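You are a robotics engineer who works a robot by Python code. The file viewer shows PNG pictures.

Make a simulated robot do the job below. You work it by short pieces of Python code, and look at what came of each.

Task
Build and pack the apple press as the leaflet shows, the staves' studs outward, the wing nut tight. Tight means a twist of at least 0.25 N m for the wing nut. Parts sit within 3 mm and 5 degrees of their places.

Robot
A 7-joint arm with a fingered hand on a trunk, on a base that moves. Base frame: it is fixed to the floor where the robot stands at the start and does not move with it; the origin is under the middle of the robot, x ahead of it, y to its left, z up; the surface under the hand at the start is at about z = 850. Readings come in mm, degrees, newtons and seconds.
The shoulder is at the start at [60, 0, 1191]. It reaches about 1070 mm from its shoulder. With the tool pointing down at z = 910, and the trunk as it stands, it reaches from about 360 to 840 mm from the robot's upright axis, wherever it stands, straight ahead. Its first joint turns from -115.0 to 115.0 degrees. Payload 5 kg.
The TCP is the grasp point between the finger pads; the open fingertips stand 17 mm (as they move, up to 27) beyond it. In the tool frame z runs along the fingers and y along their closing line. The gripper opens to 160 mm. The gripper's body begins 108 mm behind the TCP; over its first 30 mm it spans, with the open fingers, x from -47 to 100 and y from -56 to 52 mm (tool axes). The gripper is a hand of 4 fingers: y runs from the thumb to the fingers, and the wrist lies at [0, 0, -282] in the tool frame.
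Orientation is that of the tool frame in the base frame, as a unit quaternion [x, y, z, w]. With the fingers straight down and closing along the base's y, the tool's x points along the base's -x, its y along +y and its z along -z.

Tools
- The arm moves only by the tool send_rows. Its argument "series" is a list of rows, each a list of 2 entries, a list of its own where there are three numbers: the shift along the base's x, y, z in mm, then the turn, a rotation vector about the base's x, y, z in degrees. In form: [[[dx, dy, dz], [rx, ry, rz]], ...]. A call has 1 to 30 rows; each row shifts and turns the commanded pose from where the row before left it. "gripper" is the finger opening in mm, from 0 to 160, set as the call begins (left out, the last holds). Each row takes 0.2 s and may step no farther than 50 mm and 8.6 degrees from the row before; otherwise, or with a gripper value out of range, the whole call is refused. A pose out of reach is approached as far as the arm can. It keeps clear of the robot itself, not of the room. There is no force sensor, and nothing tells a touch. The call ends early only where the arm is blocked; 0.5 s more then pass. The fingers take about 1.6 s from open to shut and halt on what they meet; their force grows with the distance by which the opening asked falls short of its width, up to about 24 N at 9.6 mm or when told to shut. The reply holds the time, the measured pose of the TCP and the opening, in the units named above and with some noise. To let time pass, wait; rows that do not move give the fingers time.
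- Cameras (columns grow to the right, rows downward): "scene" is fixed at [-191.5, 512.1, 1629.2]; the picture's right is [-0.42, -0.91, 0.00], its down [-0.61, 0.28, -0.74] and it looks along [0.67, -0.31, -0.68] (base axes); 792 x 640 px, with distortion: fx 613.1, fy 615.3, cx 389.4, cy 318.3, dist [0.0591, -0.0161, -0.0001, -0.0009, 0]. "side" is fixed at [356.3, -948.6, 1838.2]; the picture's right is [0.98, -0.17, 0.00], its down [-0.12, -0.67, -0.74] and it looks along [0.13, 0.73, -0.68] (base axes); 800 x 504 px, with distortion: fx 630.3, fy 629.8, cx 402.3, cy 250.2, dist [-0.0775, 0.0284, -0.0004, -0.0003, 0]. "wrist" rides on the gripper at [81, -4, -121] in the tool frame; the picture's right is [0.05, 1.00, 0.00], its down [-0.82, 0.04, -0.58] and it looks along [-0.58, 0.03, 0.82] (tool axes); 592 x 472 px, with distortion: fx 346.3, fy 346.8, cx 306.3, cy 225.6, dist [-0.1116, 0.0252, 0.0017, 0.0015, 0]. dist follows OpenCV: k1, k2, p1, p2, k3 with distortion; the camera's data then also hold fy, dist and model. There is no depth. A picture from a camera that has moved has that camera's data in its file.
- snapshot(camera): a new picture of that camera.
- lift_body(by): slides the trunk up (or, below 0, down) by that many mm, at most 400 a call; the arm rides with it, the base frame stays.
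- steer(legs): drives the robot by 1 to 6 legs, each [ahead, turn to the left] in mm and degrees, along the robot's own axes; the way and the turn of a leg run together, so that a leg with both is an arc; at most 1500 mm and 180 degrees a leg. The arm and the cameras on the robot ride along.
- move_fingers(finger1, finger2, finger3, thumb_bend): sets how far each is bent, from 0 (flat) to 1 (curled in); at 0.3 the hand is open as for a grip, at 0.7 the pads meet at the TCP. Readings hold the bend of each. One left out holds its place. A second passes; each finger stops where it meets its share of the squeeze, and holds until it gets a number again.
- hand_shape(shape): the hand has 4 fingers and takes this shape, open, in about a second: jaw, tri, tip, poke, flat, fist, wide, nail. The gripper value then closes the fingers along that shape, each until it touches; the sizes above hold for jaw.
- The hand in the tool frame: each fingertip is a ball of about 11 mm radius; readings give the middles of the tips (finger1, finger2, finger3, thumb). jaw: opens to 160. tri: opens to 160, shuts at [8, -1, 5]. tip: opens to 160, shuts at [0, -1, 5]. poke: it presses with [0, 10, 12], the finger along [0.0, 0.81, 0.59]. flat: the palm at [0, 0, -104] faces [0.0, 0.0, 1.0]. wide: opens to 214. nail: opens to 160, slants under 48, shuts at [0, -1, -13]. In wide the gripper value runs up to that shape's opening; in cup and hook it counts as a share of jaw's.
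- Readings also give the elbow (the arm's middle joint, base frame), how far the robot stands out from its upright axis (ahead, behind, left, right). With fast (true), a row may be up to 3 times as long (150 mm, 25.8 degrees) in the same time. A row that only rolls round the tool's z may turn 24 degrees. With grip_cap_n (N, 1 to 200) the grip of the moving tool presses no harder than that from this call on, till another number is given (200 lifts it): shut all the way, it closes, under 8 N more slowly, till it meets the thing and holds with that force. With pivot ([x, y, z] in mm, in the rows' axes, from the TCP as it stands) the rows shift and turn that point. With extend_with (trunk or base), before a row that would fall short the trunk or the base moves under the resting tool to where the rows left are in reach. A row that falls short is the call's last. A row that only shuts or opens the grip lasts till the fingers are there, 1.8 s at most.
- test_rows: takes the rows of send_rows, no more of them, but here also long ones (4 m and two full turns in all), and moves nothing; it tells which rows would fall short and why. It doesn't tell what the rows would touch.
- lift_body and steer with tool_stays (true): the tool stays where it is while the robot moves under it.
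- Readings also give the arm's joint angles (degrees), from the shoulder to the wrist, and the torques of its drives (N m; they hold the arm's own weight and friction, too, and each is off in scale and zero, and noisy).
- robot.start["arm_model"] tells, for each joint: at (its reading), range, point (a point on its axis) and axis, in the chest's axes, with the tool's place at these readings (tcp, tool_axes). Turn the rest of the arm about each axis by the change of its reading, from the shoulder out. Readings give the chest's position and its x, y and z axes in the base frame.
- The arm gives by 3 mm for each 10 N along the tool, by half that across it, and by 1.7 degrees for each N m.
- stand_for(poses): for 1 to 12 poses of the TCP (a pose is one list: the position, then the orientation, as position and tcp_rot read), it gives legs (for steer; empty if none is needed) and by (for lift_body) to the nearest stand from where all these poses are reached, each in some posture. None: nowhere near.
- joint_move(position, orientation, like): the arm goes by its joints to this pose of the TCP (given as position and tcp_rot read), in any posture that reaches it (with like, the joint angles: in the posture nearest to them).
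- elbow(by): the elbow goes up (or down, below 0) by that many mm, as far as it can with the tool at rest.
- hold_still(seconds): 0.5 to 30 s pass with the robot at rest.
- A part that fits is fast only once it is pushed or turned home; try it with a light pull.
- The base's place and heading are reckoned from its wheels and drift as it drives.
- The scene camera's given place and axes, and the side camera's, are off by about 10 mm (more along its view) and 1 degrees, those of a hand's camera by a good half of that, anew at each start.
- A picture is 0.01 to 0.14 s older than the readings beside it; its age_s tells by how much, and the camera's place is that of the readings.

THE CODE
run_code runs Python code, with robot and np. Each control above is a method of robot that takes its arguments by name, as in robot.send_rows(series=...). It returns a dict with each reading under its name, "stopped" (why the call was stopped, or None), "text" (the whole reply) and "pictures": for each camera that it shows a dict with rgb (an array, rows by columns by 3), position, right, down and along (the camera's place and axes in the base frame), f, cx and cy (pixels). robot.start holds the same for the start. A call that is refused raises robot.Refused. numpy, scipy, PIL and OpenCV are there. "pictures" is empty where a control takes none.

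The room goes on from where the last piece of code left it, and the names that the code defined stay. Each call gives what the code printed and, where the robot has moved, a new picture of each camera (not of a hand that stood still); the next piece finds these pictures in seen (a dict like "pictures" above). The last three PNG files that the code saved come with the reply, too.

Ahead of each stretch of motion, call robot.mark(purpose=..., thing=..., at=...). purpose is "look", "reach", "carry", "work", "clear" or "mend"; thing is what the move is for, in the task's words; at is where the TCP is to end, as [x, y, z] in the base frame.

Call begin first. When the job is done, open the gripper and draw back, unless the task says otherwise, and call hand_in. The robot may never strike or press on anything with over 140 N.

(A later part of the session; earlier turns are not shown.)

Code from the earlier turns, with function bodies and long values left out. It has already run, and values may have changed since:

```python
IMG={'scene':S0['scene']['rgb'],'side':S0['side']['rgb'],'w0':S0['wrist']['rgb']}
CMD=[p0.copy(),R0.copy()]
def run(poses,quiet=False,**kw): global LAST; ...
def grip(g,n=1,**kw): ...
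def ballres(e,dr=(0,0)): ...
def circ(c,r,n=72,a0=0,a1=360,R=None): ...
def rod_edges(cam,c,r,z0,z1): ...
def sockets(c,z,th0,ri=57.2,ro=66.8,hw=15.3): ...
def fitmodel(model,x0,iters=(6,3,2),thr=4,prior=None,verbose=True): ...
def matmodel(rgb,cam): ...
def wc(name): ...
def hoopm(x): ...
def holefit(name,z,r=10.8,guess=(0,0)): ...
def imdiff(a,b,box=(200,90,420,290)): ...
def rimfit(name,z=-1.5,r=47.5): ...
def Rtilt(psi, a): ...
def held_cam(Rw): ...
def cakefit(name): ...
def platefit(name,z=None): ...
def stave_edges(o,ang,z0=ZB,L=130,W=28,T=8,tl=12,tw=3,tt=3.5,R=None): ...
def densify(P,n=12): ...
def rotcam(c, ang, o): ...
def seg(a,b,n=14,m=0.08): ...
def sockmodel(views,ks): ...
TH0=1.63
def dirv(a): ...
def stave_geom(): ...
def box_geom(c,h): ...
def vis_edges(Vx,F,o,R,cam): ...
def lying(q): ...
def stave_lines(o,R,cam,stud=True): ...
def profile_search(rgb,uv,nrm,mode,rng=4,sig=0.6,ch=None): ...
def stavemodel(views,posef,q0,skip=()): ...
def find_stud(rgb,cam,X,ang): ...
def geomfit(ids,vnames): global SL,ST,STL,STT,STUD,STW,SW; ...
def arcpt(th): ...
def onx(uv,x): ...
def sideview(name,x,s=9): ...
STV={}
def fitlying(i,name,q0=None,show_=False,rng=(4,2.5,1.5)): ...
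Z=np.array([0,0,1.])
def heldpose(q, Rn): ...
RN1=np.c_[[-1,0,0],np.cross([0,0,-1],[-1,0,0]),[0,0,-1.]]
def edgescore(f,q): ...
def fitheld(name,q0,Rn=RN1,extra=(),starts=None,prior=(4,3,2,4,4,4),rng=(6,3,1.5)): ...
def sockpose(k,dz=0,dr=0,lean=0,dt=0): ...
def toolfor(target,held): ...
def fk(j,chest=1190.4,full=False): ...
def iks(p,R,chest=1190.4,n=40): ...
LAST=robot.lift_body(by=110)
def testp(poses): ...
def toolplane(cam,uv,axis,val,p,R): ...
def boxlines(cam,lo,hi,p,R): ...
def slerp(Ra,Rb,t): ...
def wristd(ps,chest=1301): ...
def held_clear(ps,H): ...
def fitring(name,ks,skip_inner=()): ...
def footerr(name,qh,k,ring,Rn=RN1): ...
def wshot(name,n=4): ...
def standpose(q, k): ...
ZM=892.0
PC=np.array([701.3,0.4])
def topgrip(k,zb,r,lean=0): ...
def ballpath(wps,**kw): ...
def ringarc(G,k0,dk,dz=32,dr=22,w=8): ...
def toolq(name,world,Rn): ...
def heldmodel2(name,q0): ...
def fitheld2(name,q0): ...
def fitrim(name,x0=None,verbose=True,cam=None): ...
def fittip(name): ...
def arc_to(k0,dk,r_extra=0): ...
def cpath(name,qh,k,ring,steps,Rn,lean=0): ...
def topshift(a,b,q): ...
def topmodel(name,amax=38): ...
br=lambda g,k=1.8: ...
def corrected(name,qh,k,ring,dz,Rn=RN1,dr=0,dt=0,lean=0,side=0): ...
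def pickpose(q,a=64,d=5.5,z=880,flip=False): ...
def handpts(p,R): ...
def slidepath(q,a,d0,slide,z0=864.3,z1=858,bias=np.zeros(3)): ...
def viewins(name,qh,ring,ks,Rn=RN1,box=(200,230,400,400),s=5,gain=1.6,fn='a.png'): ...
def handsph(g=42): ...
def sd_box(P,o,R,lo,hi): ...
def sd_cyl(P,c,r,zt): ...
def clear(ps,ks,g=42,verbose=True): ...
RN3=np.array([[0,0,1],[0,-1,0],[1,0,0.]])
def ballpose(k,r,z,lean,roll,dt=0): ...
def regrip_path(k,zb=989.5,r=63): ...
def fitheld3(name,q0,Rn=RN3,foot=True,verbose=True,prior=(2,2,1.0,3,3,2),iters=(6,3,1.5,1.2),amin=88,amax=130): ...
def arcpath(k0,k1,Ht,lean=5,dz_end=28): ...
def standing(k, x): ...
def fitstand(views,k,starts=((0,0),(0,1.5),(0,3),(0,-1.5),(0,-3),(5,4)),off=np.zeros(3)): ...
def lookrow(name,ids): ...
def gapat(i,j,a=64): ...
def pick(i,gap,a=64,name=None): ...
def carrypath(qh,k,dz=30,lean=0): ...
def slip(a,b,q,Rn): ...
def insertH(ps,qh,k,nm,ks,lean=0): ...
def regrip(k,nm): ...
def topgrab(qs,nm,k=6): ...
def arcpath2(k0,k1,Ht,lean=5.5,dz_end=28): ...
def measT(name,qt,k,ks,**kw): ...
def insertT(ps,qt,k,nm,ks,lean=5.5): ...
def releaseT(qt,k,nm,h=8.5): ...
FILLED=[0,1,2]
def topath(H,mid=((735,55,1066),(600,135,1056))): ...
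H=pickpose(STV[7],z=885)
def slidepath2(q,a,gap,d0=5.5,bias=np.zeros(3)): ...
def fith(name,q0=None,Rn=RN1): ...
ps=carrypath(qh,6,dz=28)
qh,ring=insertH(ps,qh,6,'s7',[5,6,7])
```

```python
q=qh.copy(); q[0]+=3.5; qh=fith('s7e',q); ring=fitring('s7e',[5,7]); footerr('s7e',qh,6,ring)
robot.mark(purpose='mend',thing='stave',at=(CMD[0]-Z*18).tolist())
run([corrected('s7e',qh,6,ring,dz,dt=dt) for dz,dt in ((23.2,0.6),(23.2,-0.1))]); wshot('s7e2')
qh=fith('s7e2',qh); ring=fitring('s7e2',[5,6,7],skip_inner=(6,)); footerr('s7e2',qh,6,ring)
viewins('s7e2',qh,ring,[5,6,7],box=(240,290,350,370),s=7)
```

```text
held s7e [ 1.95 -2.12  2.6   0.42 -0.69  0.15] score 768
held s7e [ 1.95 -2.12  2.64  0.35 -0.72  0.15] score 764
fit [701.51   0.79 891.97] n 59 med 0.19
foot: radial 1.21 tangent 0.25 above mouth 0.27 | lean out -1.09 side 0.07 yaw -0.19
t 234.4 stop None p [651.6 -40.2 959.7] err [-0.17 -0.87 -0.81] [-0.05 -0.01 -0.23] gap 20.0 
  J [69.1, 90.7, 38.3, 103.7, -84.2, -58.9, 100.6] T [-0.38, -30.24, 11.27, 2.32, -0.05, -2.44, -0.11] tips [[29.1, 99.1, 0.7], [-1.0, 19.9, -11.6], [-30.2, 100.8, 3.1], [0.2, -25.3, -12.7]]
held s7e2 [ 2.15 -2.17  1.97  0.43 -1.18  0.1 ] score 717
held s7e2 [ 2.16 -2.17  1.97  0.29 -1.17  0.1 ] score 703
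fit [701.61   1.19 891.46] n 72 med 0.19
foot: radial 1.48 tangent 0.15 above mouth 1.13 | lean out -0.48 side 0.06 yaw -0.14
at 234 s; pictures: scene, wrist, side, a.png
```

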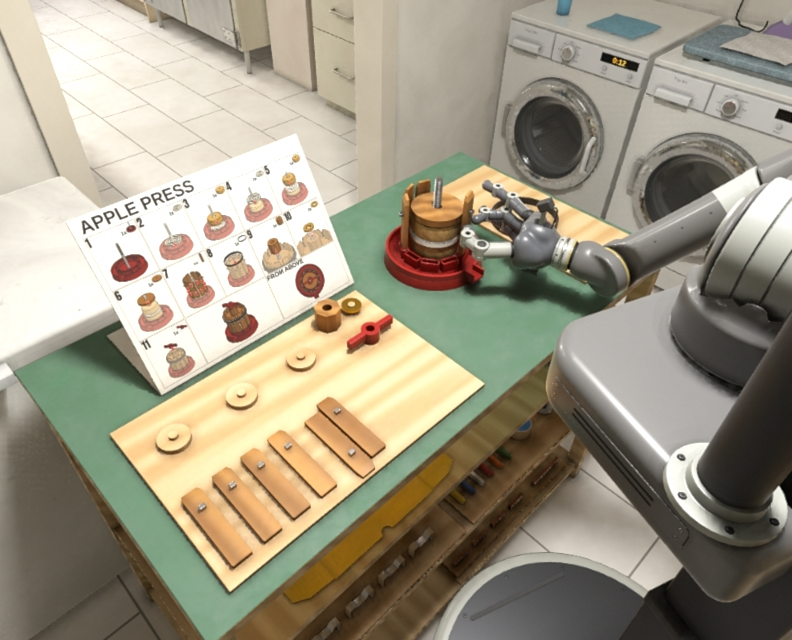

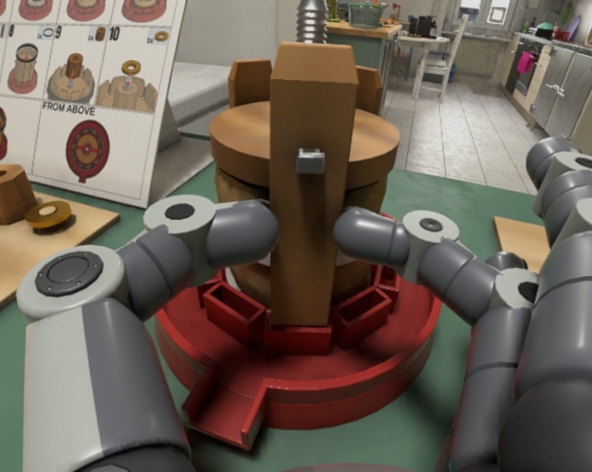

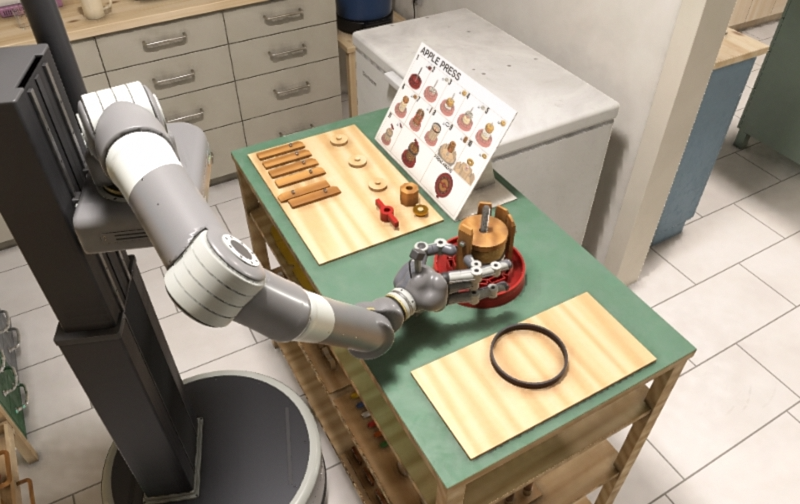

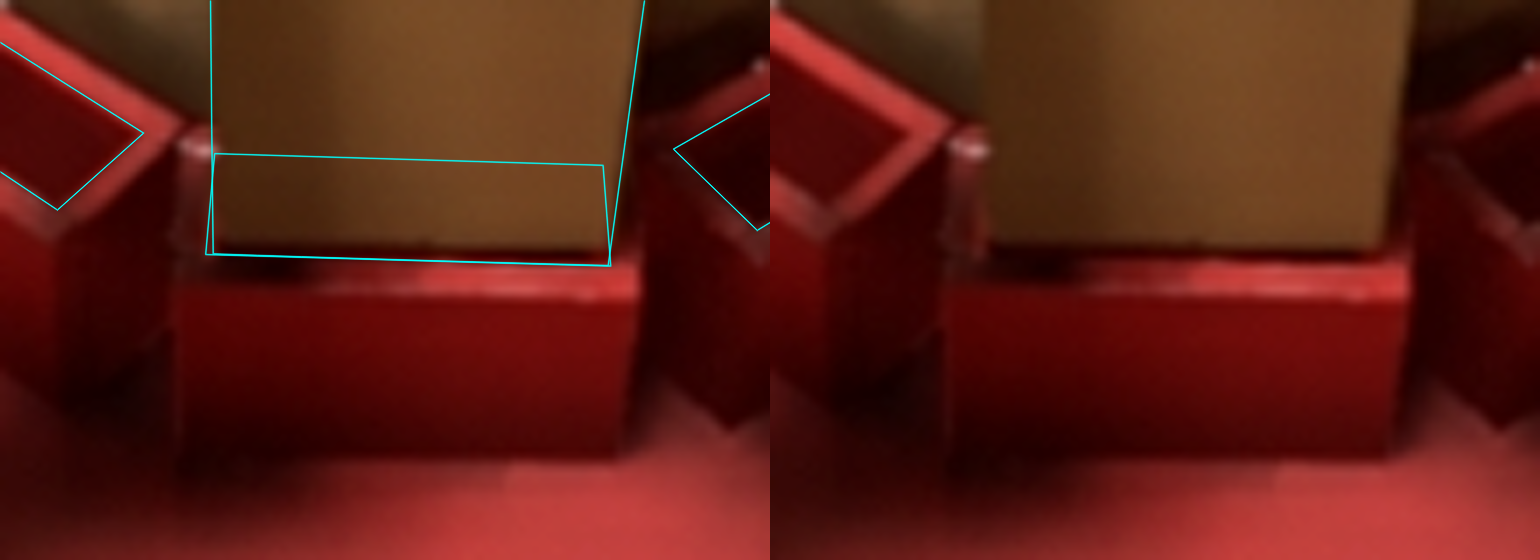

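```python
def fitH(name,q0,foot=True,iters=(4,2,1.5,1.2)):
    q0=np.array(q0,float); return fitheld3(name,q0,Rn=RN1,foot=foot,prior=(2,2,1.5,.4,3,3),iters=iters,amin=88,amax=130)
for nm in ('s9d','s8d','s7d','s7e2'):
    q=fith(nm,{'s9d':[-.8,-4.3,1.7,0,.4,0],'s8d':[.2,-3,2.3,0,0,0],'s7d':[-.6,-1.9,2,0,0,0],'s7e2':[2.2,-2.1,2,0,0,0]}[nm]); q=fitH(nm,q); ring=fitring(nm,[5,6,7],skip_inner=(6,)); footerr(nm,q,6,ring)
qh=q
viewins('s7e2',qh,ring,[5,6,7],box=(240,290,350,370),s=7)
```

```text
held s9d [-0.81 -4.38  1.62  0.48  0.52  0.13] score 767
held s9d [-0.82 -4.37  1.64  0.45  0.5   0.13] score 777
held3 s9d [-0.84 -4.29  1.72 -0.26  0.4   0.06] n 80 med 0.2
fit [701.2    0.04 892.55] n 76 med 0.19
foot: radial -0.31 tangent -0.30 above mouth 1.35 | lean out -0.23 side -0.21 yaw -0.31
held s8d [ 0.21 -3.01  2.37  0.46  0.03 -0.01] score 756
held s8d [ 0.22 -3.    2.35  0.43  0.06 -0.02] score 756
held3 s8d [ 0.17 -2.97  2.44  0.75  0.01 -0.07] n 84 med 0.22
fit [701.4    1.02 891.94] n 68 med 0.2
foot: radial 0.76 tangent 1.47 above mouth 2.07 | lean out -0.06 side 0.33 yaw 0.22
held s7d [-0.68 -1.93  2.02  0.51  0.09  0.03] score 763
held s7d [-0.66 -1.93  1.97  0.63  0.17  0.02] score 763
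held3 s7d [-0.63 -1.93  1.92  1.05  0.18  0.  ] n 77 med 0.23
fit [701.83   0.29 892.41] n 72 med 0.19
foot: radial -0.24 tangent 0.48 above mouth 1.24 | lean out 0.31 side -0.01 yaw 0.00
held s7e2 [ 2.16 -2.18  1.92  0.44 -1.14  0.1 ] score 717
held s7e2 [ 2.16 -2.17  1.98  0.3  -1.18  0.1 ] score 703
held3 s7e2 [ 2.16 -2.1   2.19  0.6  -0.17  0.01] n 79 med 0.26
fit [701.61   1.19 891.46] n 72 med 0.19
foot: radial 0.05 tangent 0.35 above mouth 1.13 | lean out 0.52 side 0.17 yaw 0.16
at 234 s; pictures: a.png
```

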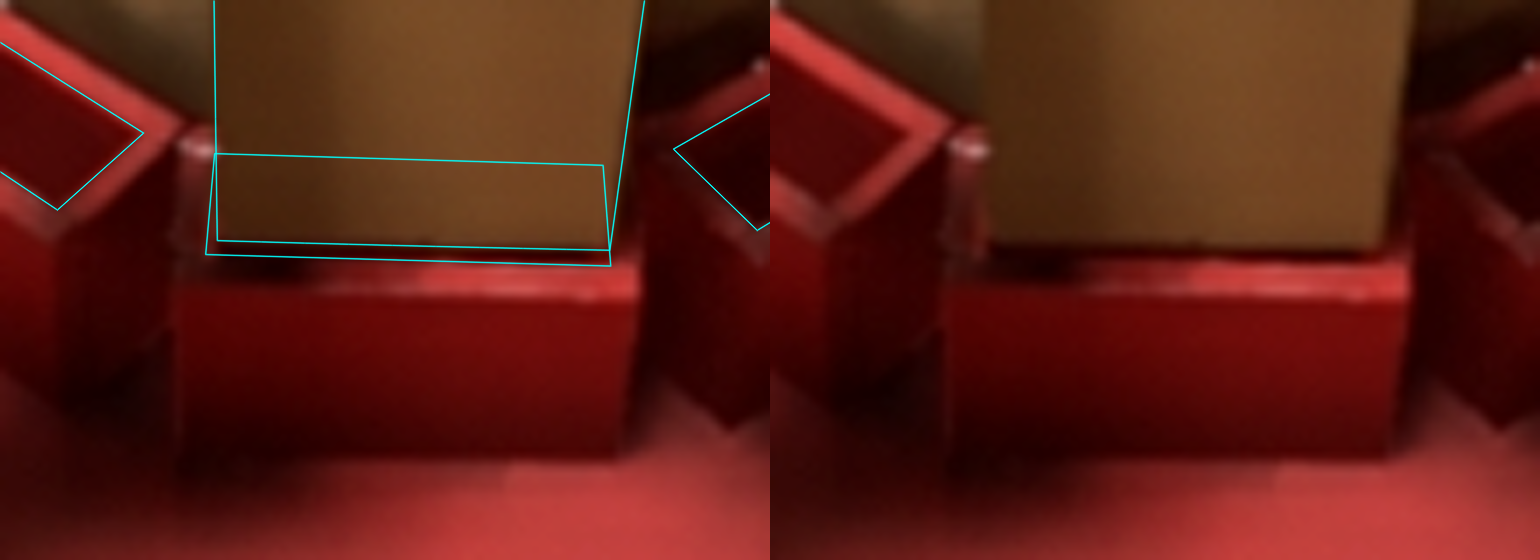

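```python
run([corrected('s7e2',qh,6,ring,dz,dt=-0.2,lean=0.3) for dz in (22.8,21.2,18.8)]); wshot('s7e3')
s=slip('s7e2','s7e3',qh,RN1); ring2=fitring('s7e3',[5,7]); footerr('s7e3',qh,6,ring2)
viewins('s7e3',qh,ring2,[5,6,7],box=(240,290,350,370),s=7)
```

```text
t 235.2 stop None p [649.9 -40.3 957.9] err [-1.88 -1.43  1.42] [ 0.13  0.21 -0.04] gap 20.0 
  J [68.9, 90.9, 38.1, 103.5, -84.1, -58.8, 100.8] T [-1.19, -29.79, 10.41, 2.63, -0.22, -2.21, -0.04] tips [[29.1, 99.1, 0.7], [-1.0, 19.9, -11.6], [-30.2, 100.8, 3.1], [0.2, -25.3, -12.7]]
slip px: edges [-0.1  0. ] stud [-0.25  0.25]
fit [701.37   0.45 892.06] n 59 med 0.2
foot: radial -0.11 tangent -0.85 above mouth -1.31 | lean out 0.34 side -0.27 yaw 0.16
at 235 s; pictures: scene, wrist, side, a.png
```

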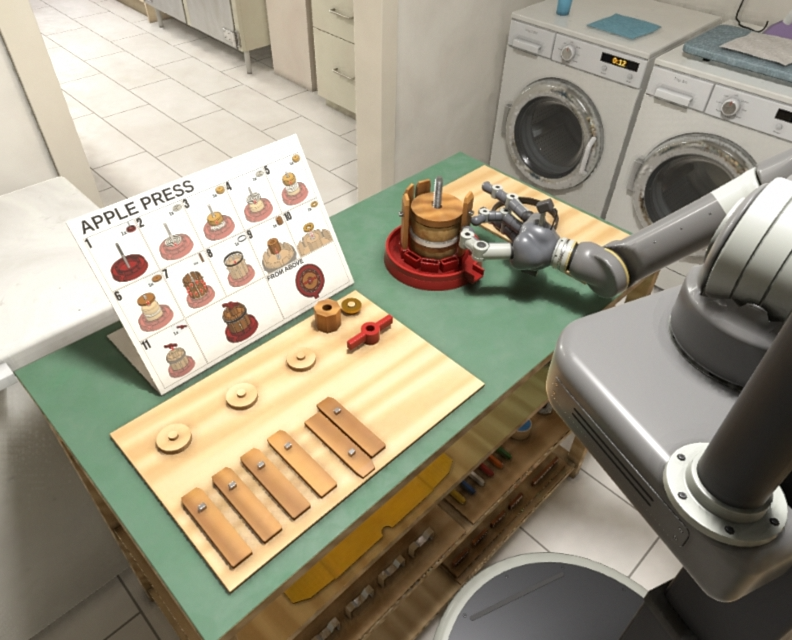

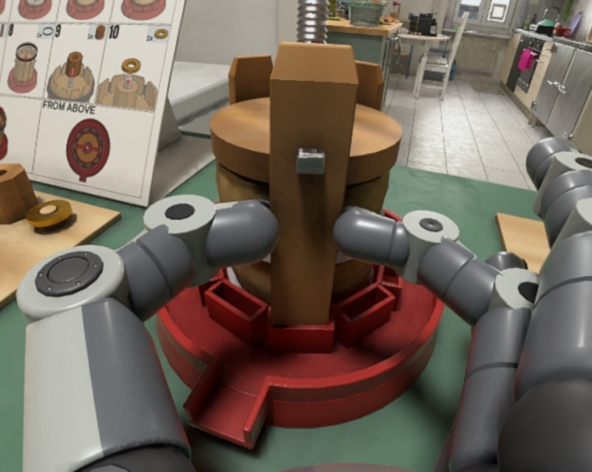

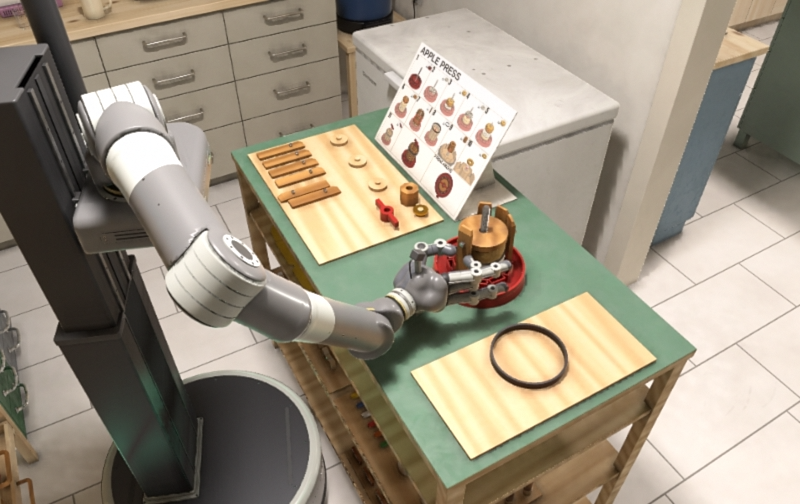

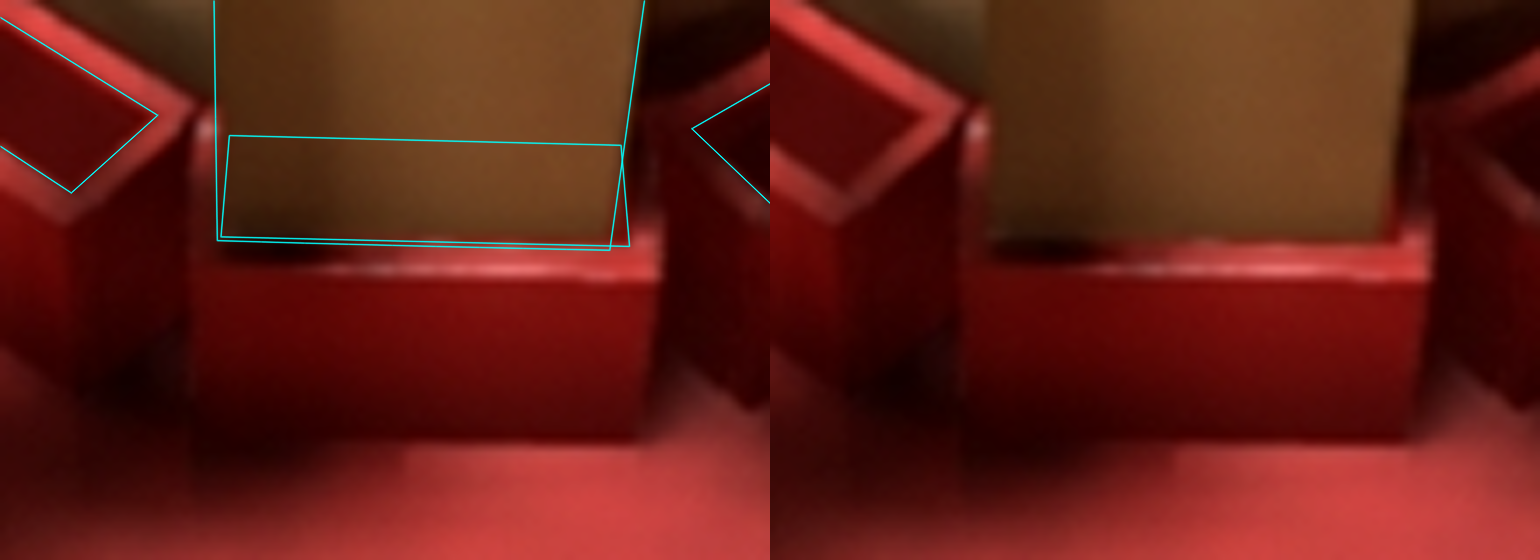

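```python
robot.mark(purpose='carry',thing='stave',at=(CMD[0]-Z*18).tolist())
p,R=CMD; p=p.copy(); t6=np.cross(Z,dirv(TH0+216))
run([(p-Z*h+t6*.3,R) for h in (2.5,6)],quiet=True); wshot('s7e4'); s=slip('s7e3','s7e4',qh,RN1)
def seatH(h,k,nm):
    p,R=CMD; p=p.copy(); run([(p-Z*d,R) for d in (h*.3,h*.7,h)])
    robot.mark(purpose='clear',thing='stave',at=CMD[0].tolist())
    grip(42,2); wshot(nm+'f'); return fitstand([(IMG[nm+'f'],wc(nm+'f'))],k,starts=((0,0),(0,1.5),(0,-1.5),(18,0)))
if s<2:
    x=seatH(12.5,6,'s7')
    if abs(x[0])<2.5: qs=regrip(6,'s7')
```

```text
slip px: edges [0.2  0.35] stud [-0.5   0.25]
t 236.7 stop None p [650.  -40.5 938.8] err [-1.96 -1.39  0.82] [ 0.16  0.13 -0.07] gap 20.0 
  J [68.1, 93.1, 37.1, 101.0, -84.9, -59.9, 101.4] T [-0.36, -31.4, 11.27, 2.67, -0.1, -2.36, -0.11] tips [[29.1, 99.1, 0.7], [-1.0, 19.9, -11.6], [-30.2, 100.8, 3.1], [0.2, -25.3, -12.7]]
t 238.4 stop None p [650.  -40.6 938.8] err [-1.96 -1.49  0.82] [0.06 0.18 0.04] gap 40.6 
  J [68.1, 93.1, 37.1, 101.0, -84.8, -59.9, 101.4] T [-0.26, -30.81, 10.72, 2.39, -0.19, -2.17, -0.18] tips [[29.5, 124.0, -15.1], [0.0, 30.9, -11.0], [-28.9, 124.3, -14.6], [-0.2, -34.4, -14.2]]
socket 6 dz,lean,dr,dt,side [ 0.47 -0.19 -0.08 -0.51  0.06] score 728
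14.9
t 244.3 stop None p [649.7 -37.8 988.9] err [-1.22 -0.37  1.2 ] [ 0.   -0.   -0.29] gap 40.6 
  J [-32.9, 61.6, -54.3, 93.5, 39.7, 67.2, 172.6] T [-0.11, -36.28, -11.07, -6.48, 0.11, 0.08, -0.02] tips [[30.0, 125.7, -15.3], [0.0, 30.9, -11.0], [-30.0, 125.2, -14.5], [-0.2, -34.4, -14.2]]
[-1.94 -0.8  48.51  0.05 -0.03 -0.31]
held3 s7g [-0.06 -0.33 48.07  0.39  0.26 -1.11] n 94 med 0.25
at 244 s; pictures: scene, wrist, side, a.png
```

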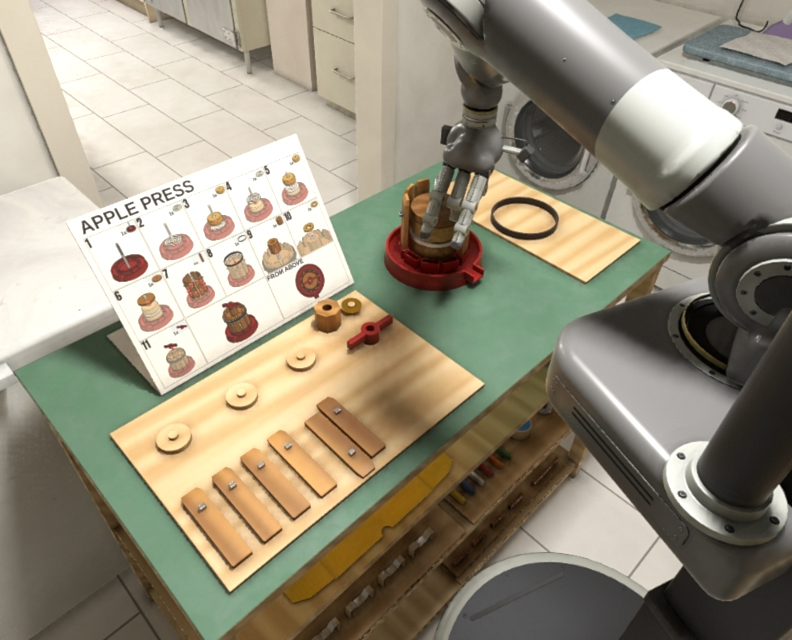

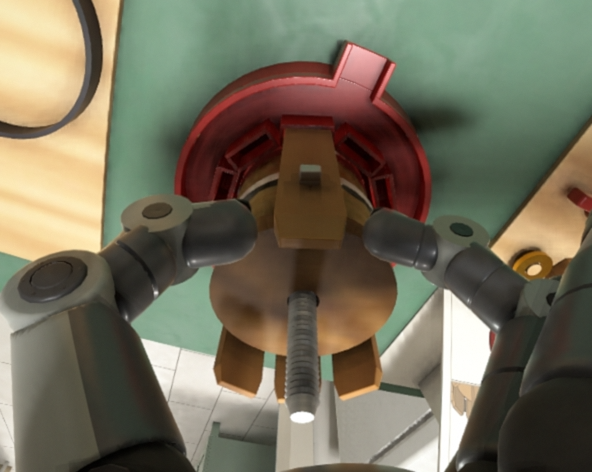

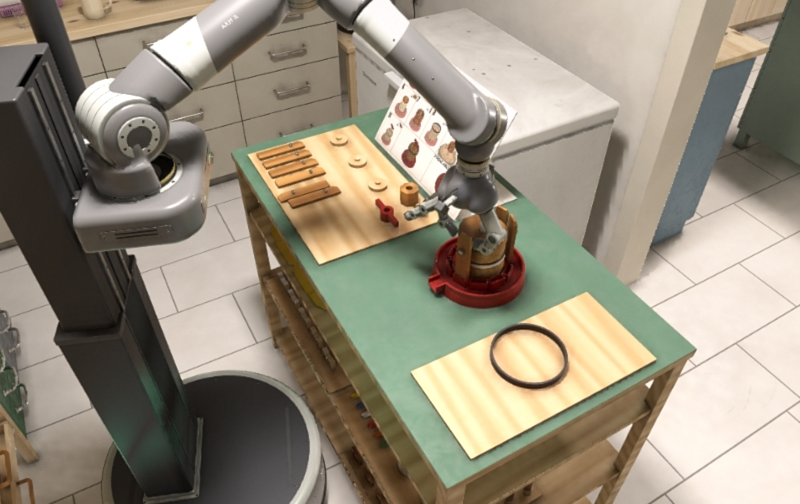

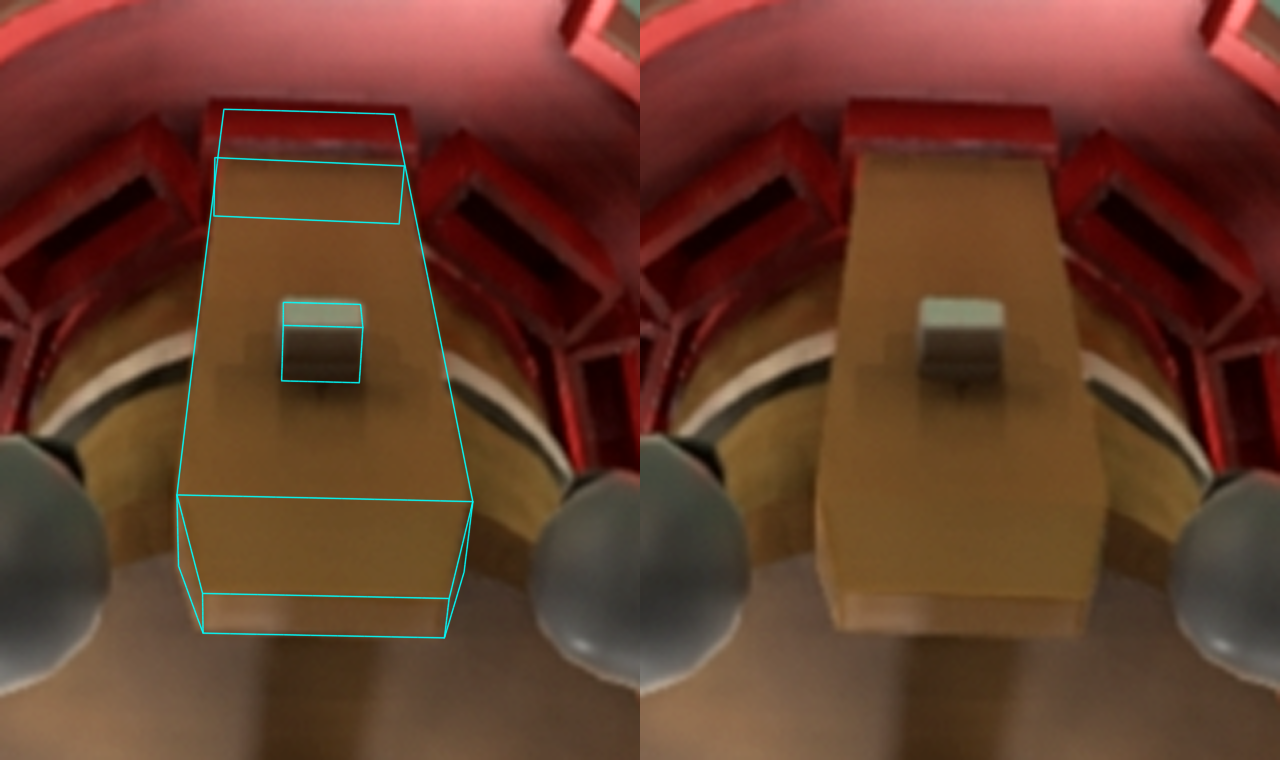

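```python
rim=fitrim('s7g')
for j in (0,2): fitstand([(IMG['s7g'],wc('s7g'))],j,off=rim-[*PC,ZM],starts=((0,0),(0,1.5),(0,-1.5),(0,-3)))
qt=topgrab(qs,'s7'); qt[5]*=.5; Ht=heldpose(qt,RN3)
ps=arcpath2(6,9,Ht); print(len(ps)); testp(ps); cl=clear(ps[-5:],FILLED,g=25)
if abs(qt[0])<2.5 and LAST['finger_gap']>22: qt,rg=insertT(ps,qt,9,'s7',[8])
```

```text
rim [700.45  -0.37 892.56] n 50 med 0.07
socket 0 dz,lean,dr,dt,side [-1.6   0.7   0.91 -0.52 -0.55] score 444
socket 2 dz,lean,dr,dt,side [-2.86  1.75 -0.7  -1.03  0.45] score 367
t 246.9 stop None p [649.2 -37.4 976.7] err [-0.88 -0.67  0.77] [ 0.11  0.04 -0.18] gap 25.3 
  J [-34.2, 64.4, -56.4, 93.6, 43.1, 68.5, 170.3] T [0.12, -35.4, -12.28, -5.67, 0.05, 0.13, -0.06] tips [[30.3, 111.4, -4.5], [-0.1, 21.9, -11.6], [-30.0, 107.2, -1.7], [-0.4, -27.0, -13.6]]
held3 s7i [-0.32 -1.75 35.73  0.49 -0.33 -1.02] n 90 med 0.18
19
every row is in reach
[('st0', 30.9, 14), ('st0', 23.2, 14), ('st0', 12.6, 13), ('st0', 6.8, 12), ('st0', 3.8, 12)]
t 251.2 stop None p [ 758.9  -41.7 1005.1] err [-1.76  0.26  1.35] [ 0.04 -0.19 -0.21] gap 25.2 
  J [-12.1, 67.1, -35.8, 57.3, 13.4, 83.2, 79.9] T [-0.48, -46.16, -6.72, -10.81, 0.02, -0.05, 0.0] tips [[29.7, 100.9, 2.2], [-0.1, 21.9, -11.6], [-30.3, 100.3, 2.7], [-0.4, -27.0, -13.6]]
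held3 s7k [-0.16 -2.3  36.24  1.05  0.22 -0.02] n 101 med 0.17
fit [701.13   0.34 893.33] n 31 med 0.11
rim [700.98   0.2  892.76] n 55 med 0.1
foot: radial 0.21 tangent 0.27 above mouth 6.01 | lean out 4.76 side 0.66 yaw -0.65
held3 s7l [-0.11 -2.31 36.36  1.01  0.41 -0.18] n 101 med 0.21
fit [701.38   0.29 893.1 ] n 31 med 0.18
rim [700.82   0.16 892.46] n 52 med 0.08
foot: radial 0.17 tangent 0.21 above mouth 1.44 | lean out 5.48 side -0.11 yaw 0.49
t 253.2 stop None p [760.8 -42.  994.9] err [-0.72 -0.14  0.78] [0.03 0.05 0.11] gap 24.9 
  J [-11.3, 69.0, -35.6, 54.6, 12.4, 85.0, 79.7] T [-0.07, -43.85, -6.31, -9.33, -0.06, 0.09, -0.03] tips [[29.8, 99.4, 1.3], [0.7, 20.1, -14.1], [-30.3, 100.3, 2.7], [-0.5, -26.8, -12.7]]
slip px: edges [1.85 3.3 ] stud [-3.75  1.75]
rim [701.16   0.32 891.09] n 50 med 0.09
foot: radial 0.02 tangent -0.22 above mouth -2.42 | lean out 5.39 side -0.10 yaw -0.11
at 253 s; pictures: scene, wrist, side, b.png, a.png
```

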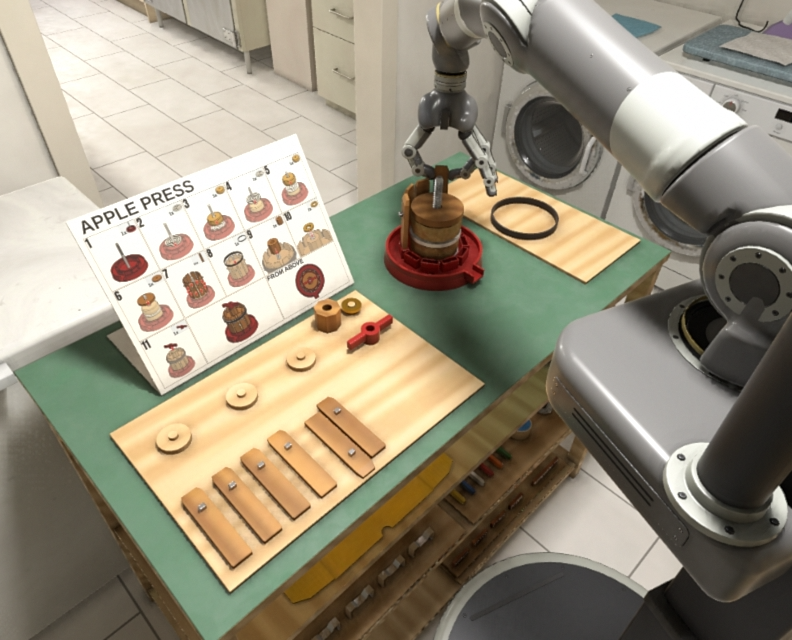

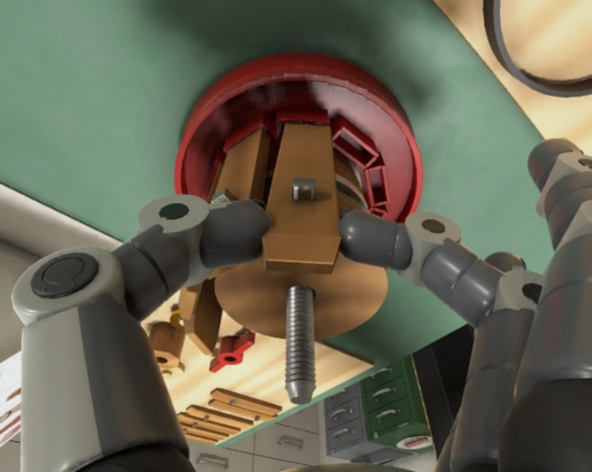

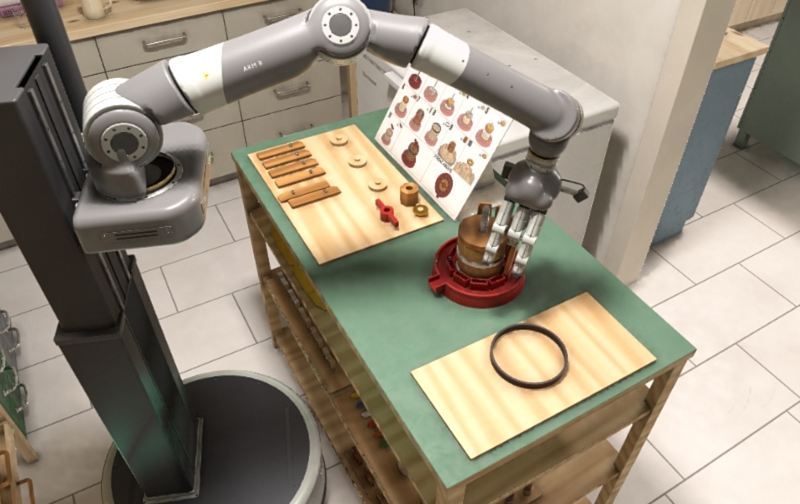

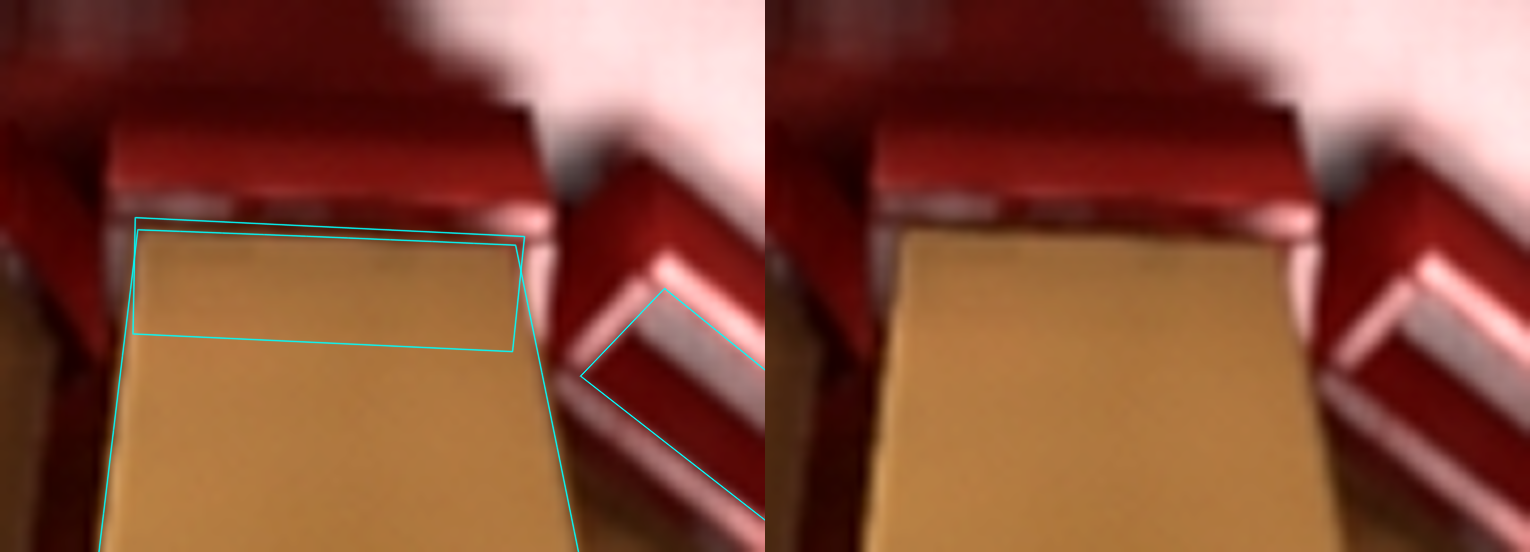

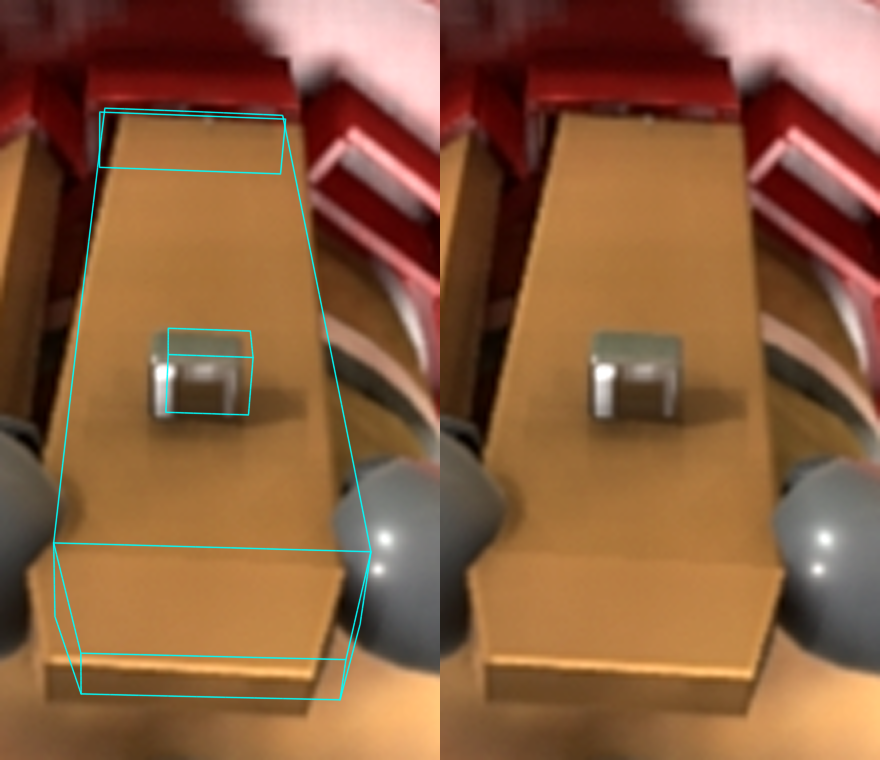

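```python
q=fitheld3('s7m',[-0.3,-3.2,33.5,-2.5,0.3,0],prior=(2,3,3,5,3,2)); rim=fitrim('s7m'); footerr('s7m',q,9,rim,RN3)
p,R=CMD; p=p.copy()
robot.mark(purpose='mend',thing='stave',at=(p-Z*10).tolist())
run([(p-R[:,2]*h,R) for h in (2.5,4.5)]); wshot('s7m1')
best=None
for a in (0,-1.5,-3):
    qq=fitheld3('s7m1',[-0.3,-2.5,34.5,a,0.3,0],prior=(2,3,2,5,3,2))
qt=qq; qt,rg=measT('s7m1',qt,9,[8])
viewins('s7m1',qt,rg,[9,8],Rn=RN3,box=(255,95,365,285),s=4.5)
```

```text
held3 s7m [-0.18 -2.71 33.96 -1.59  0.05  0.08] n 103 med 0.24
rim [701.16   0.32 891.09] n 50 med 0.09
foot: radial -0.25 tangent -2.96 above mouth 0.09 | lean out 5.76 side -2.71 yaw -0.24
t 253.9 stop None p [760.1 -41.8 998.8] err [-1.84  0.25  0.2 ] [ 0.06  0.16 -0.03] gap 21.3 
  J [-11.4, 68.7, -35.7, 54.7, 12.2, 85.3, 79.7] T [-0.08, -46.08, -7.27, -10.75, -0.07, 0.25, -0.02] tips [[29.8, 99.4, 1.3], [-0.4, 19.4, -12.2], [-30.3, 100.3, 2.7], [-0.8, -26.1, -13.0]]
held3 s7m1 [-0.1  -1.83 35.5  -0.74  0.65 -0.4 ] n 102 med 0.2
held3 s7m1 [-0.1  -1.84 35.49 -0.73  0.65 -0.36] n 102 med 0.2
held3 s7m1 [-0.1  -1.84 35.5  -0.73  0.65 -0.35] n 102 med 0.21
held3 s7m1 [-0.11 -1.83 35.52 -0.74  0.66 -0.43] n 101 med 0.19
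fit [701.24   0.78 892.7 ] n 31 med 0.11
rim [700.73   0.77 891.94] n 52 med 0.1
foot: radial -0.18 tangent -3.01 above mouth 1.36 | lean out 5.24 side -1.84 yaw 0.17
at 254 s; pictures: scene, wrist, side, a.png
```

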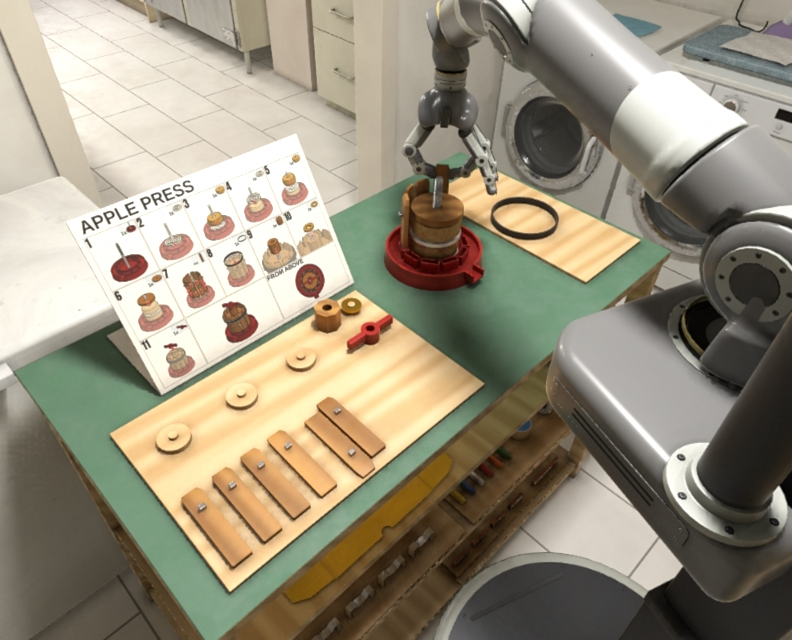

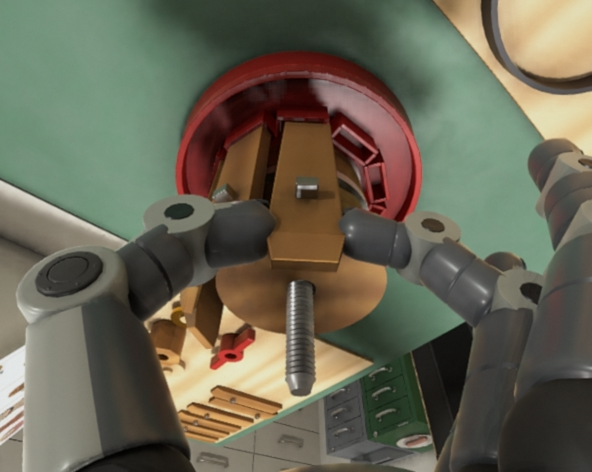

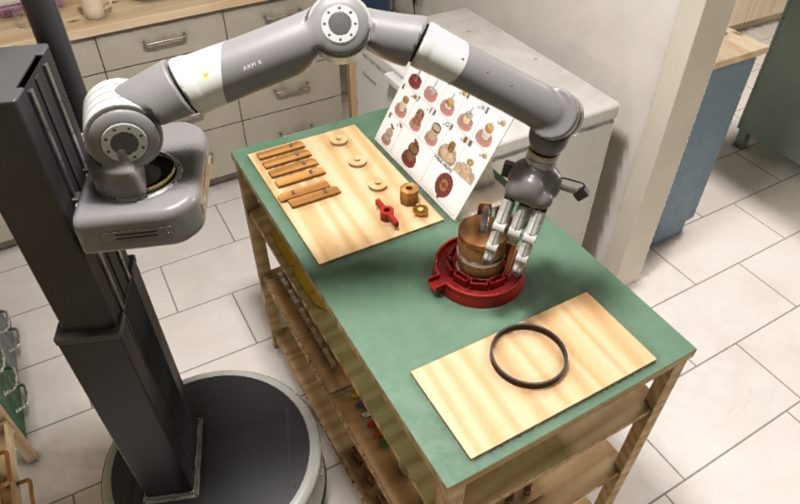

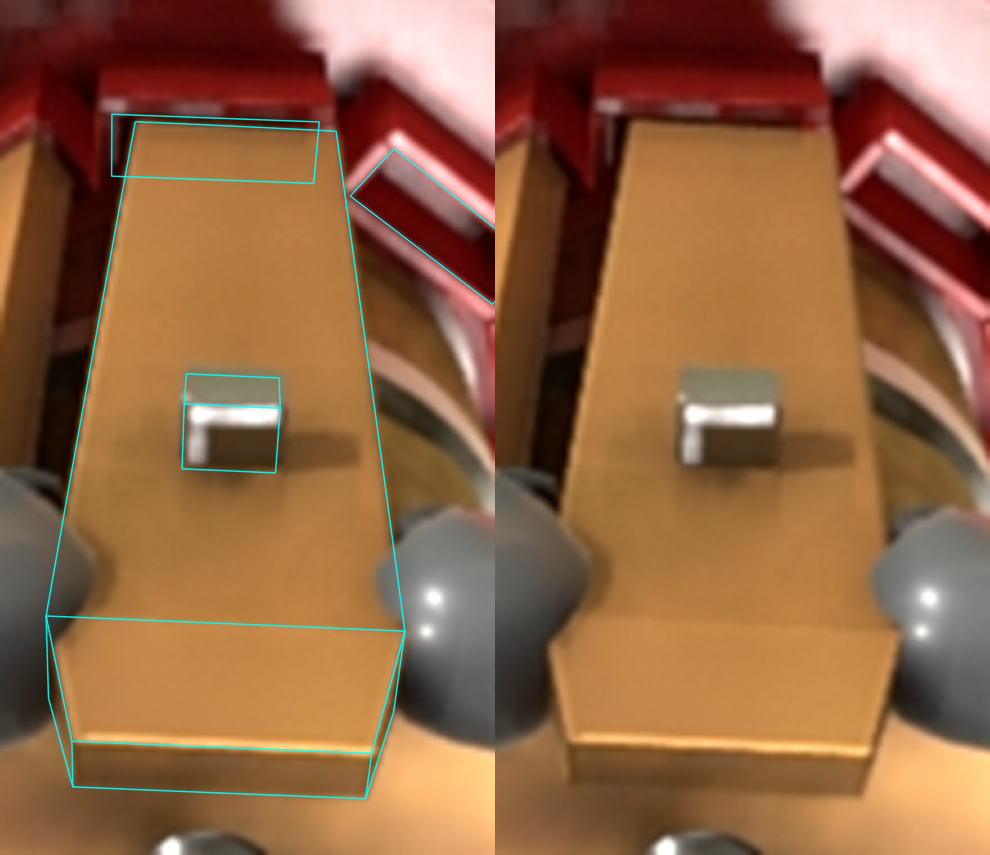

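```python
SG=3.5
run([corrected('s7m1',qt,9,rg,dz,RN3,lean=5.5,side=sd,dt=dt,dr=dr) for dz,sd,dt,dr in ((25,1,-1,-.3),(24.3,SG,0.9,-.4))]); wshot('s7m3')
qt,rg=measT('s7m3',qt,9,[8],iters=(3,1.5,1.2))
viewins('s7m3',qt,rg,[9,8],Rn=RN3,box=(265,95,355,160),s=8.5)
```

```text
t 254.8 stop None p [ 757.2  -46.3 1000. ] err [-1.59  0.8   0.56] [-0.09 -0.21 -0.15] gap 21.3 
  J [-9.7, 65.4, -33.3, 60.6, 17.2, 80.0, 76.7] T [-0.42, -44.7, -6.61, -11.22, 0.02, 0.26, -0.09] tips [[29.8, 99.4, 1.3], [-0.4, 19.4, -12.2], [-30.3, 100.3, 2.7], [-0.3, -25.1, -12.7]]
held3 s7m3 [ 0.18 -1.68 35.15 -0.64  0.61 -0.06] n 100 med 0.19
fit [700.08   0.41 892.47] n 31 med 0.14
rim [700.09   0.39 892.64] n 53 med 0.09
foot: radial 0.65 tangent 1.26 above mouth 3.62 | lean out 5.22 side 3.61 yaw -0.43
at 255 s; pictures: scene, wrist, side, a.png
```

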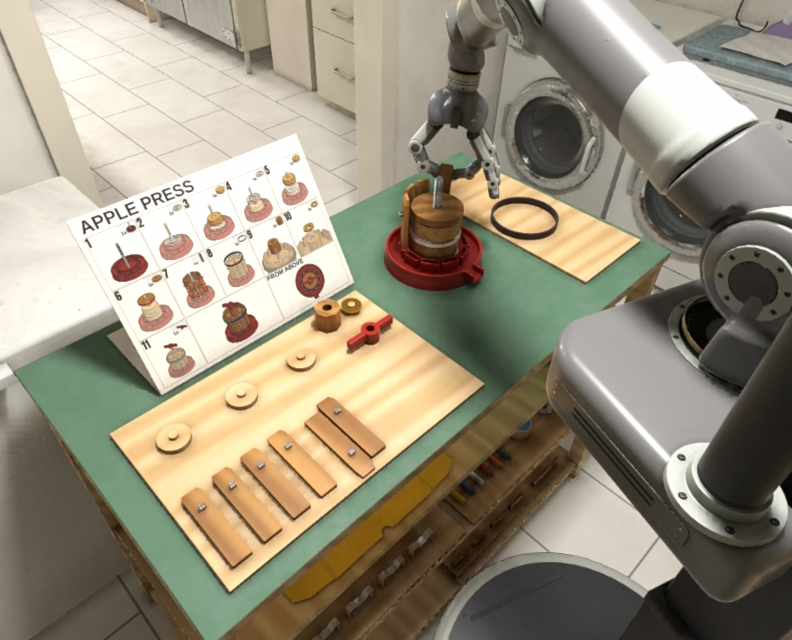

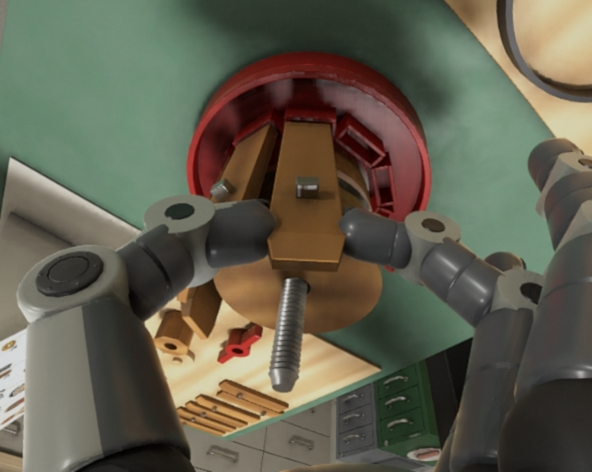

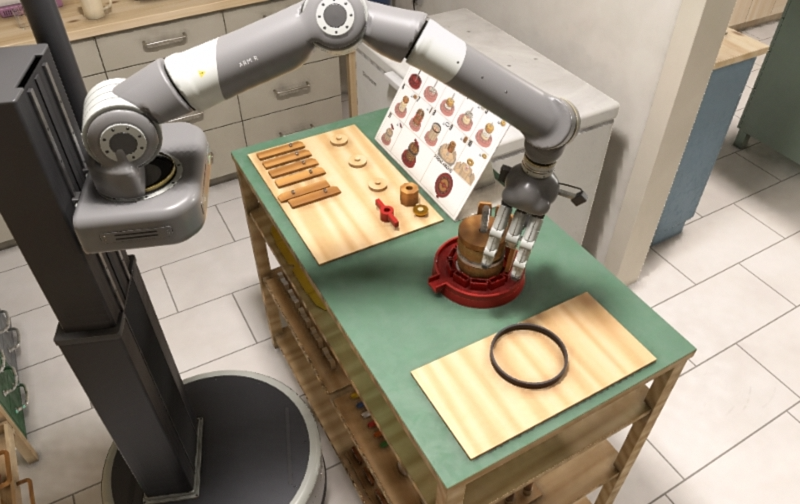

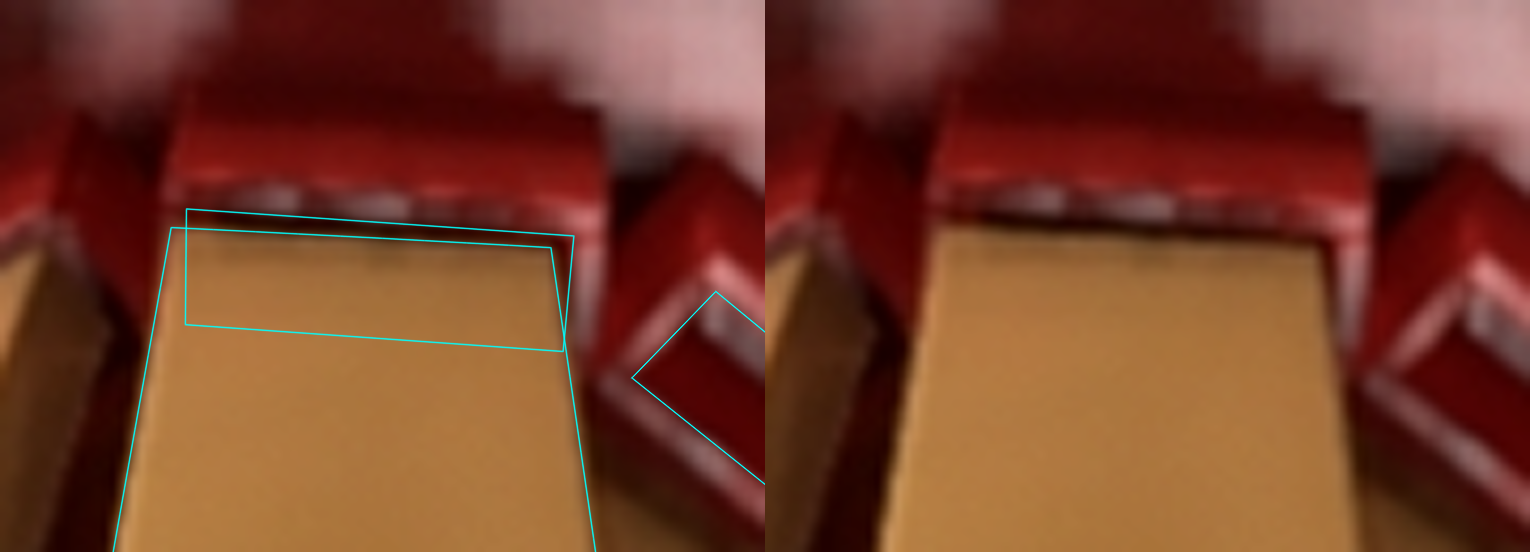

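```python
def tilted_entry(name,qt,k,rg,Rn,lean,sg=3.5):
    s=np.sign(sg)
    st=[(23.2,sg,1.1*s,-.5),(22.0,sg,1.0*s,-.5),(21.5,sg,-.2*s,-.1),(20.7,sg,-.9*s,.15),(18.5,sg*.7,-.6*s,0),(16,sg*.3,-.3*s,-.1)]
    return [corrected(name,qt,k,rg,dz,Rn,lean=lean,side=sd,dt=dt,dr=dr) for dz,sd,dt,dr in st]
run(tilted_entry('s7m3',qt,9,rg,RN3,5.4)); wshot('s7m')
slip('s7m3','s7m',qt,RN3); rim=fitrim('s7m'); footerr('s7m',qt,9,rim,RN3)
viewins('s7m',qt,rim,[9],Rn=RN3,box=(255,95,365,285),s=4)
```

```text
t 256.4 stop None p [757.6 -46.7 991.1] err [-2.67 -2.42  0.73] [-0.15 -0.34 -0.05] gap 21.0 
  J [-10.3, 67.6, -34.1, 57.8, 15.2, 81.7, 78.1] T [-0.36, -45.94, -6.58, -10.25, -0.02, 0.09, -0.04] tips [[29.8, 99.4, 1.3], [-0.4, 19.4, -12.2], [-30.3, 100.3, 2.7], [-0.3, -25.1, -12.7]]
slip px: edges [-0.75 -0.15] stud [0.   0.25]
rim [700.87  -1.02 892.06] n 48 med 0.13
foot: radial 0.18 tangent -0.91 above mouth -5.56 | lean out 5.29 side 1.13 yaw 0.02
at 256 s; pictures: scene, wrist, side, a.png
```

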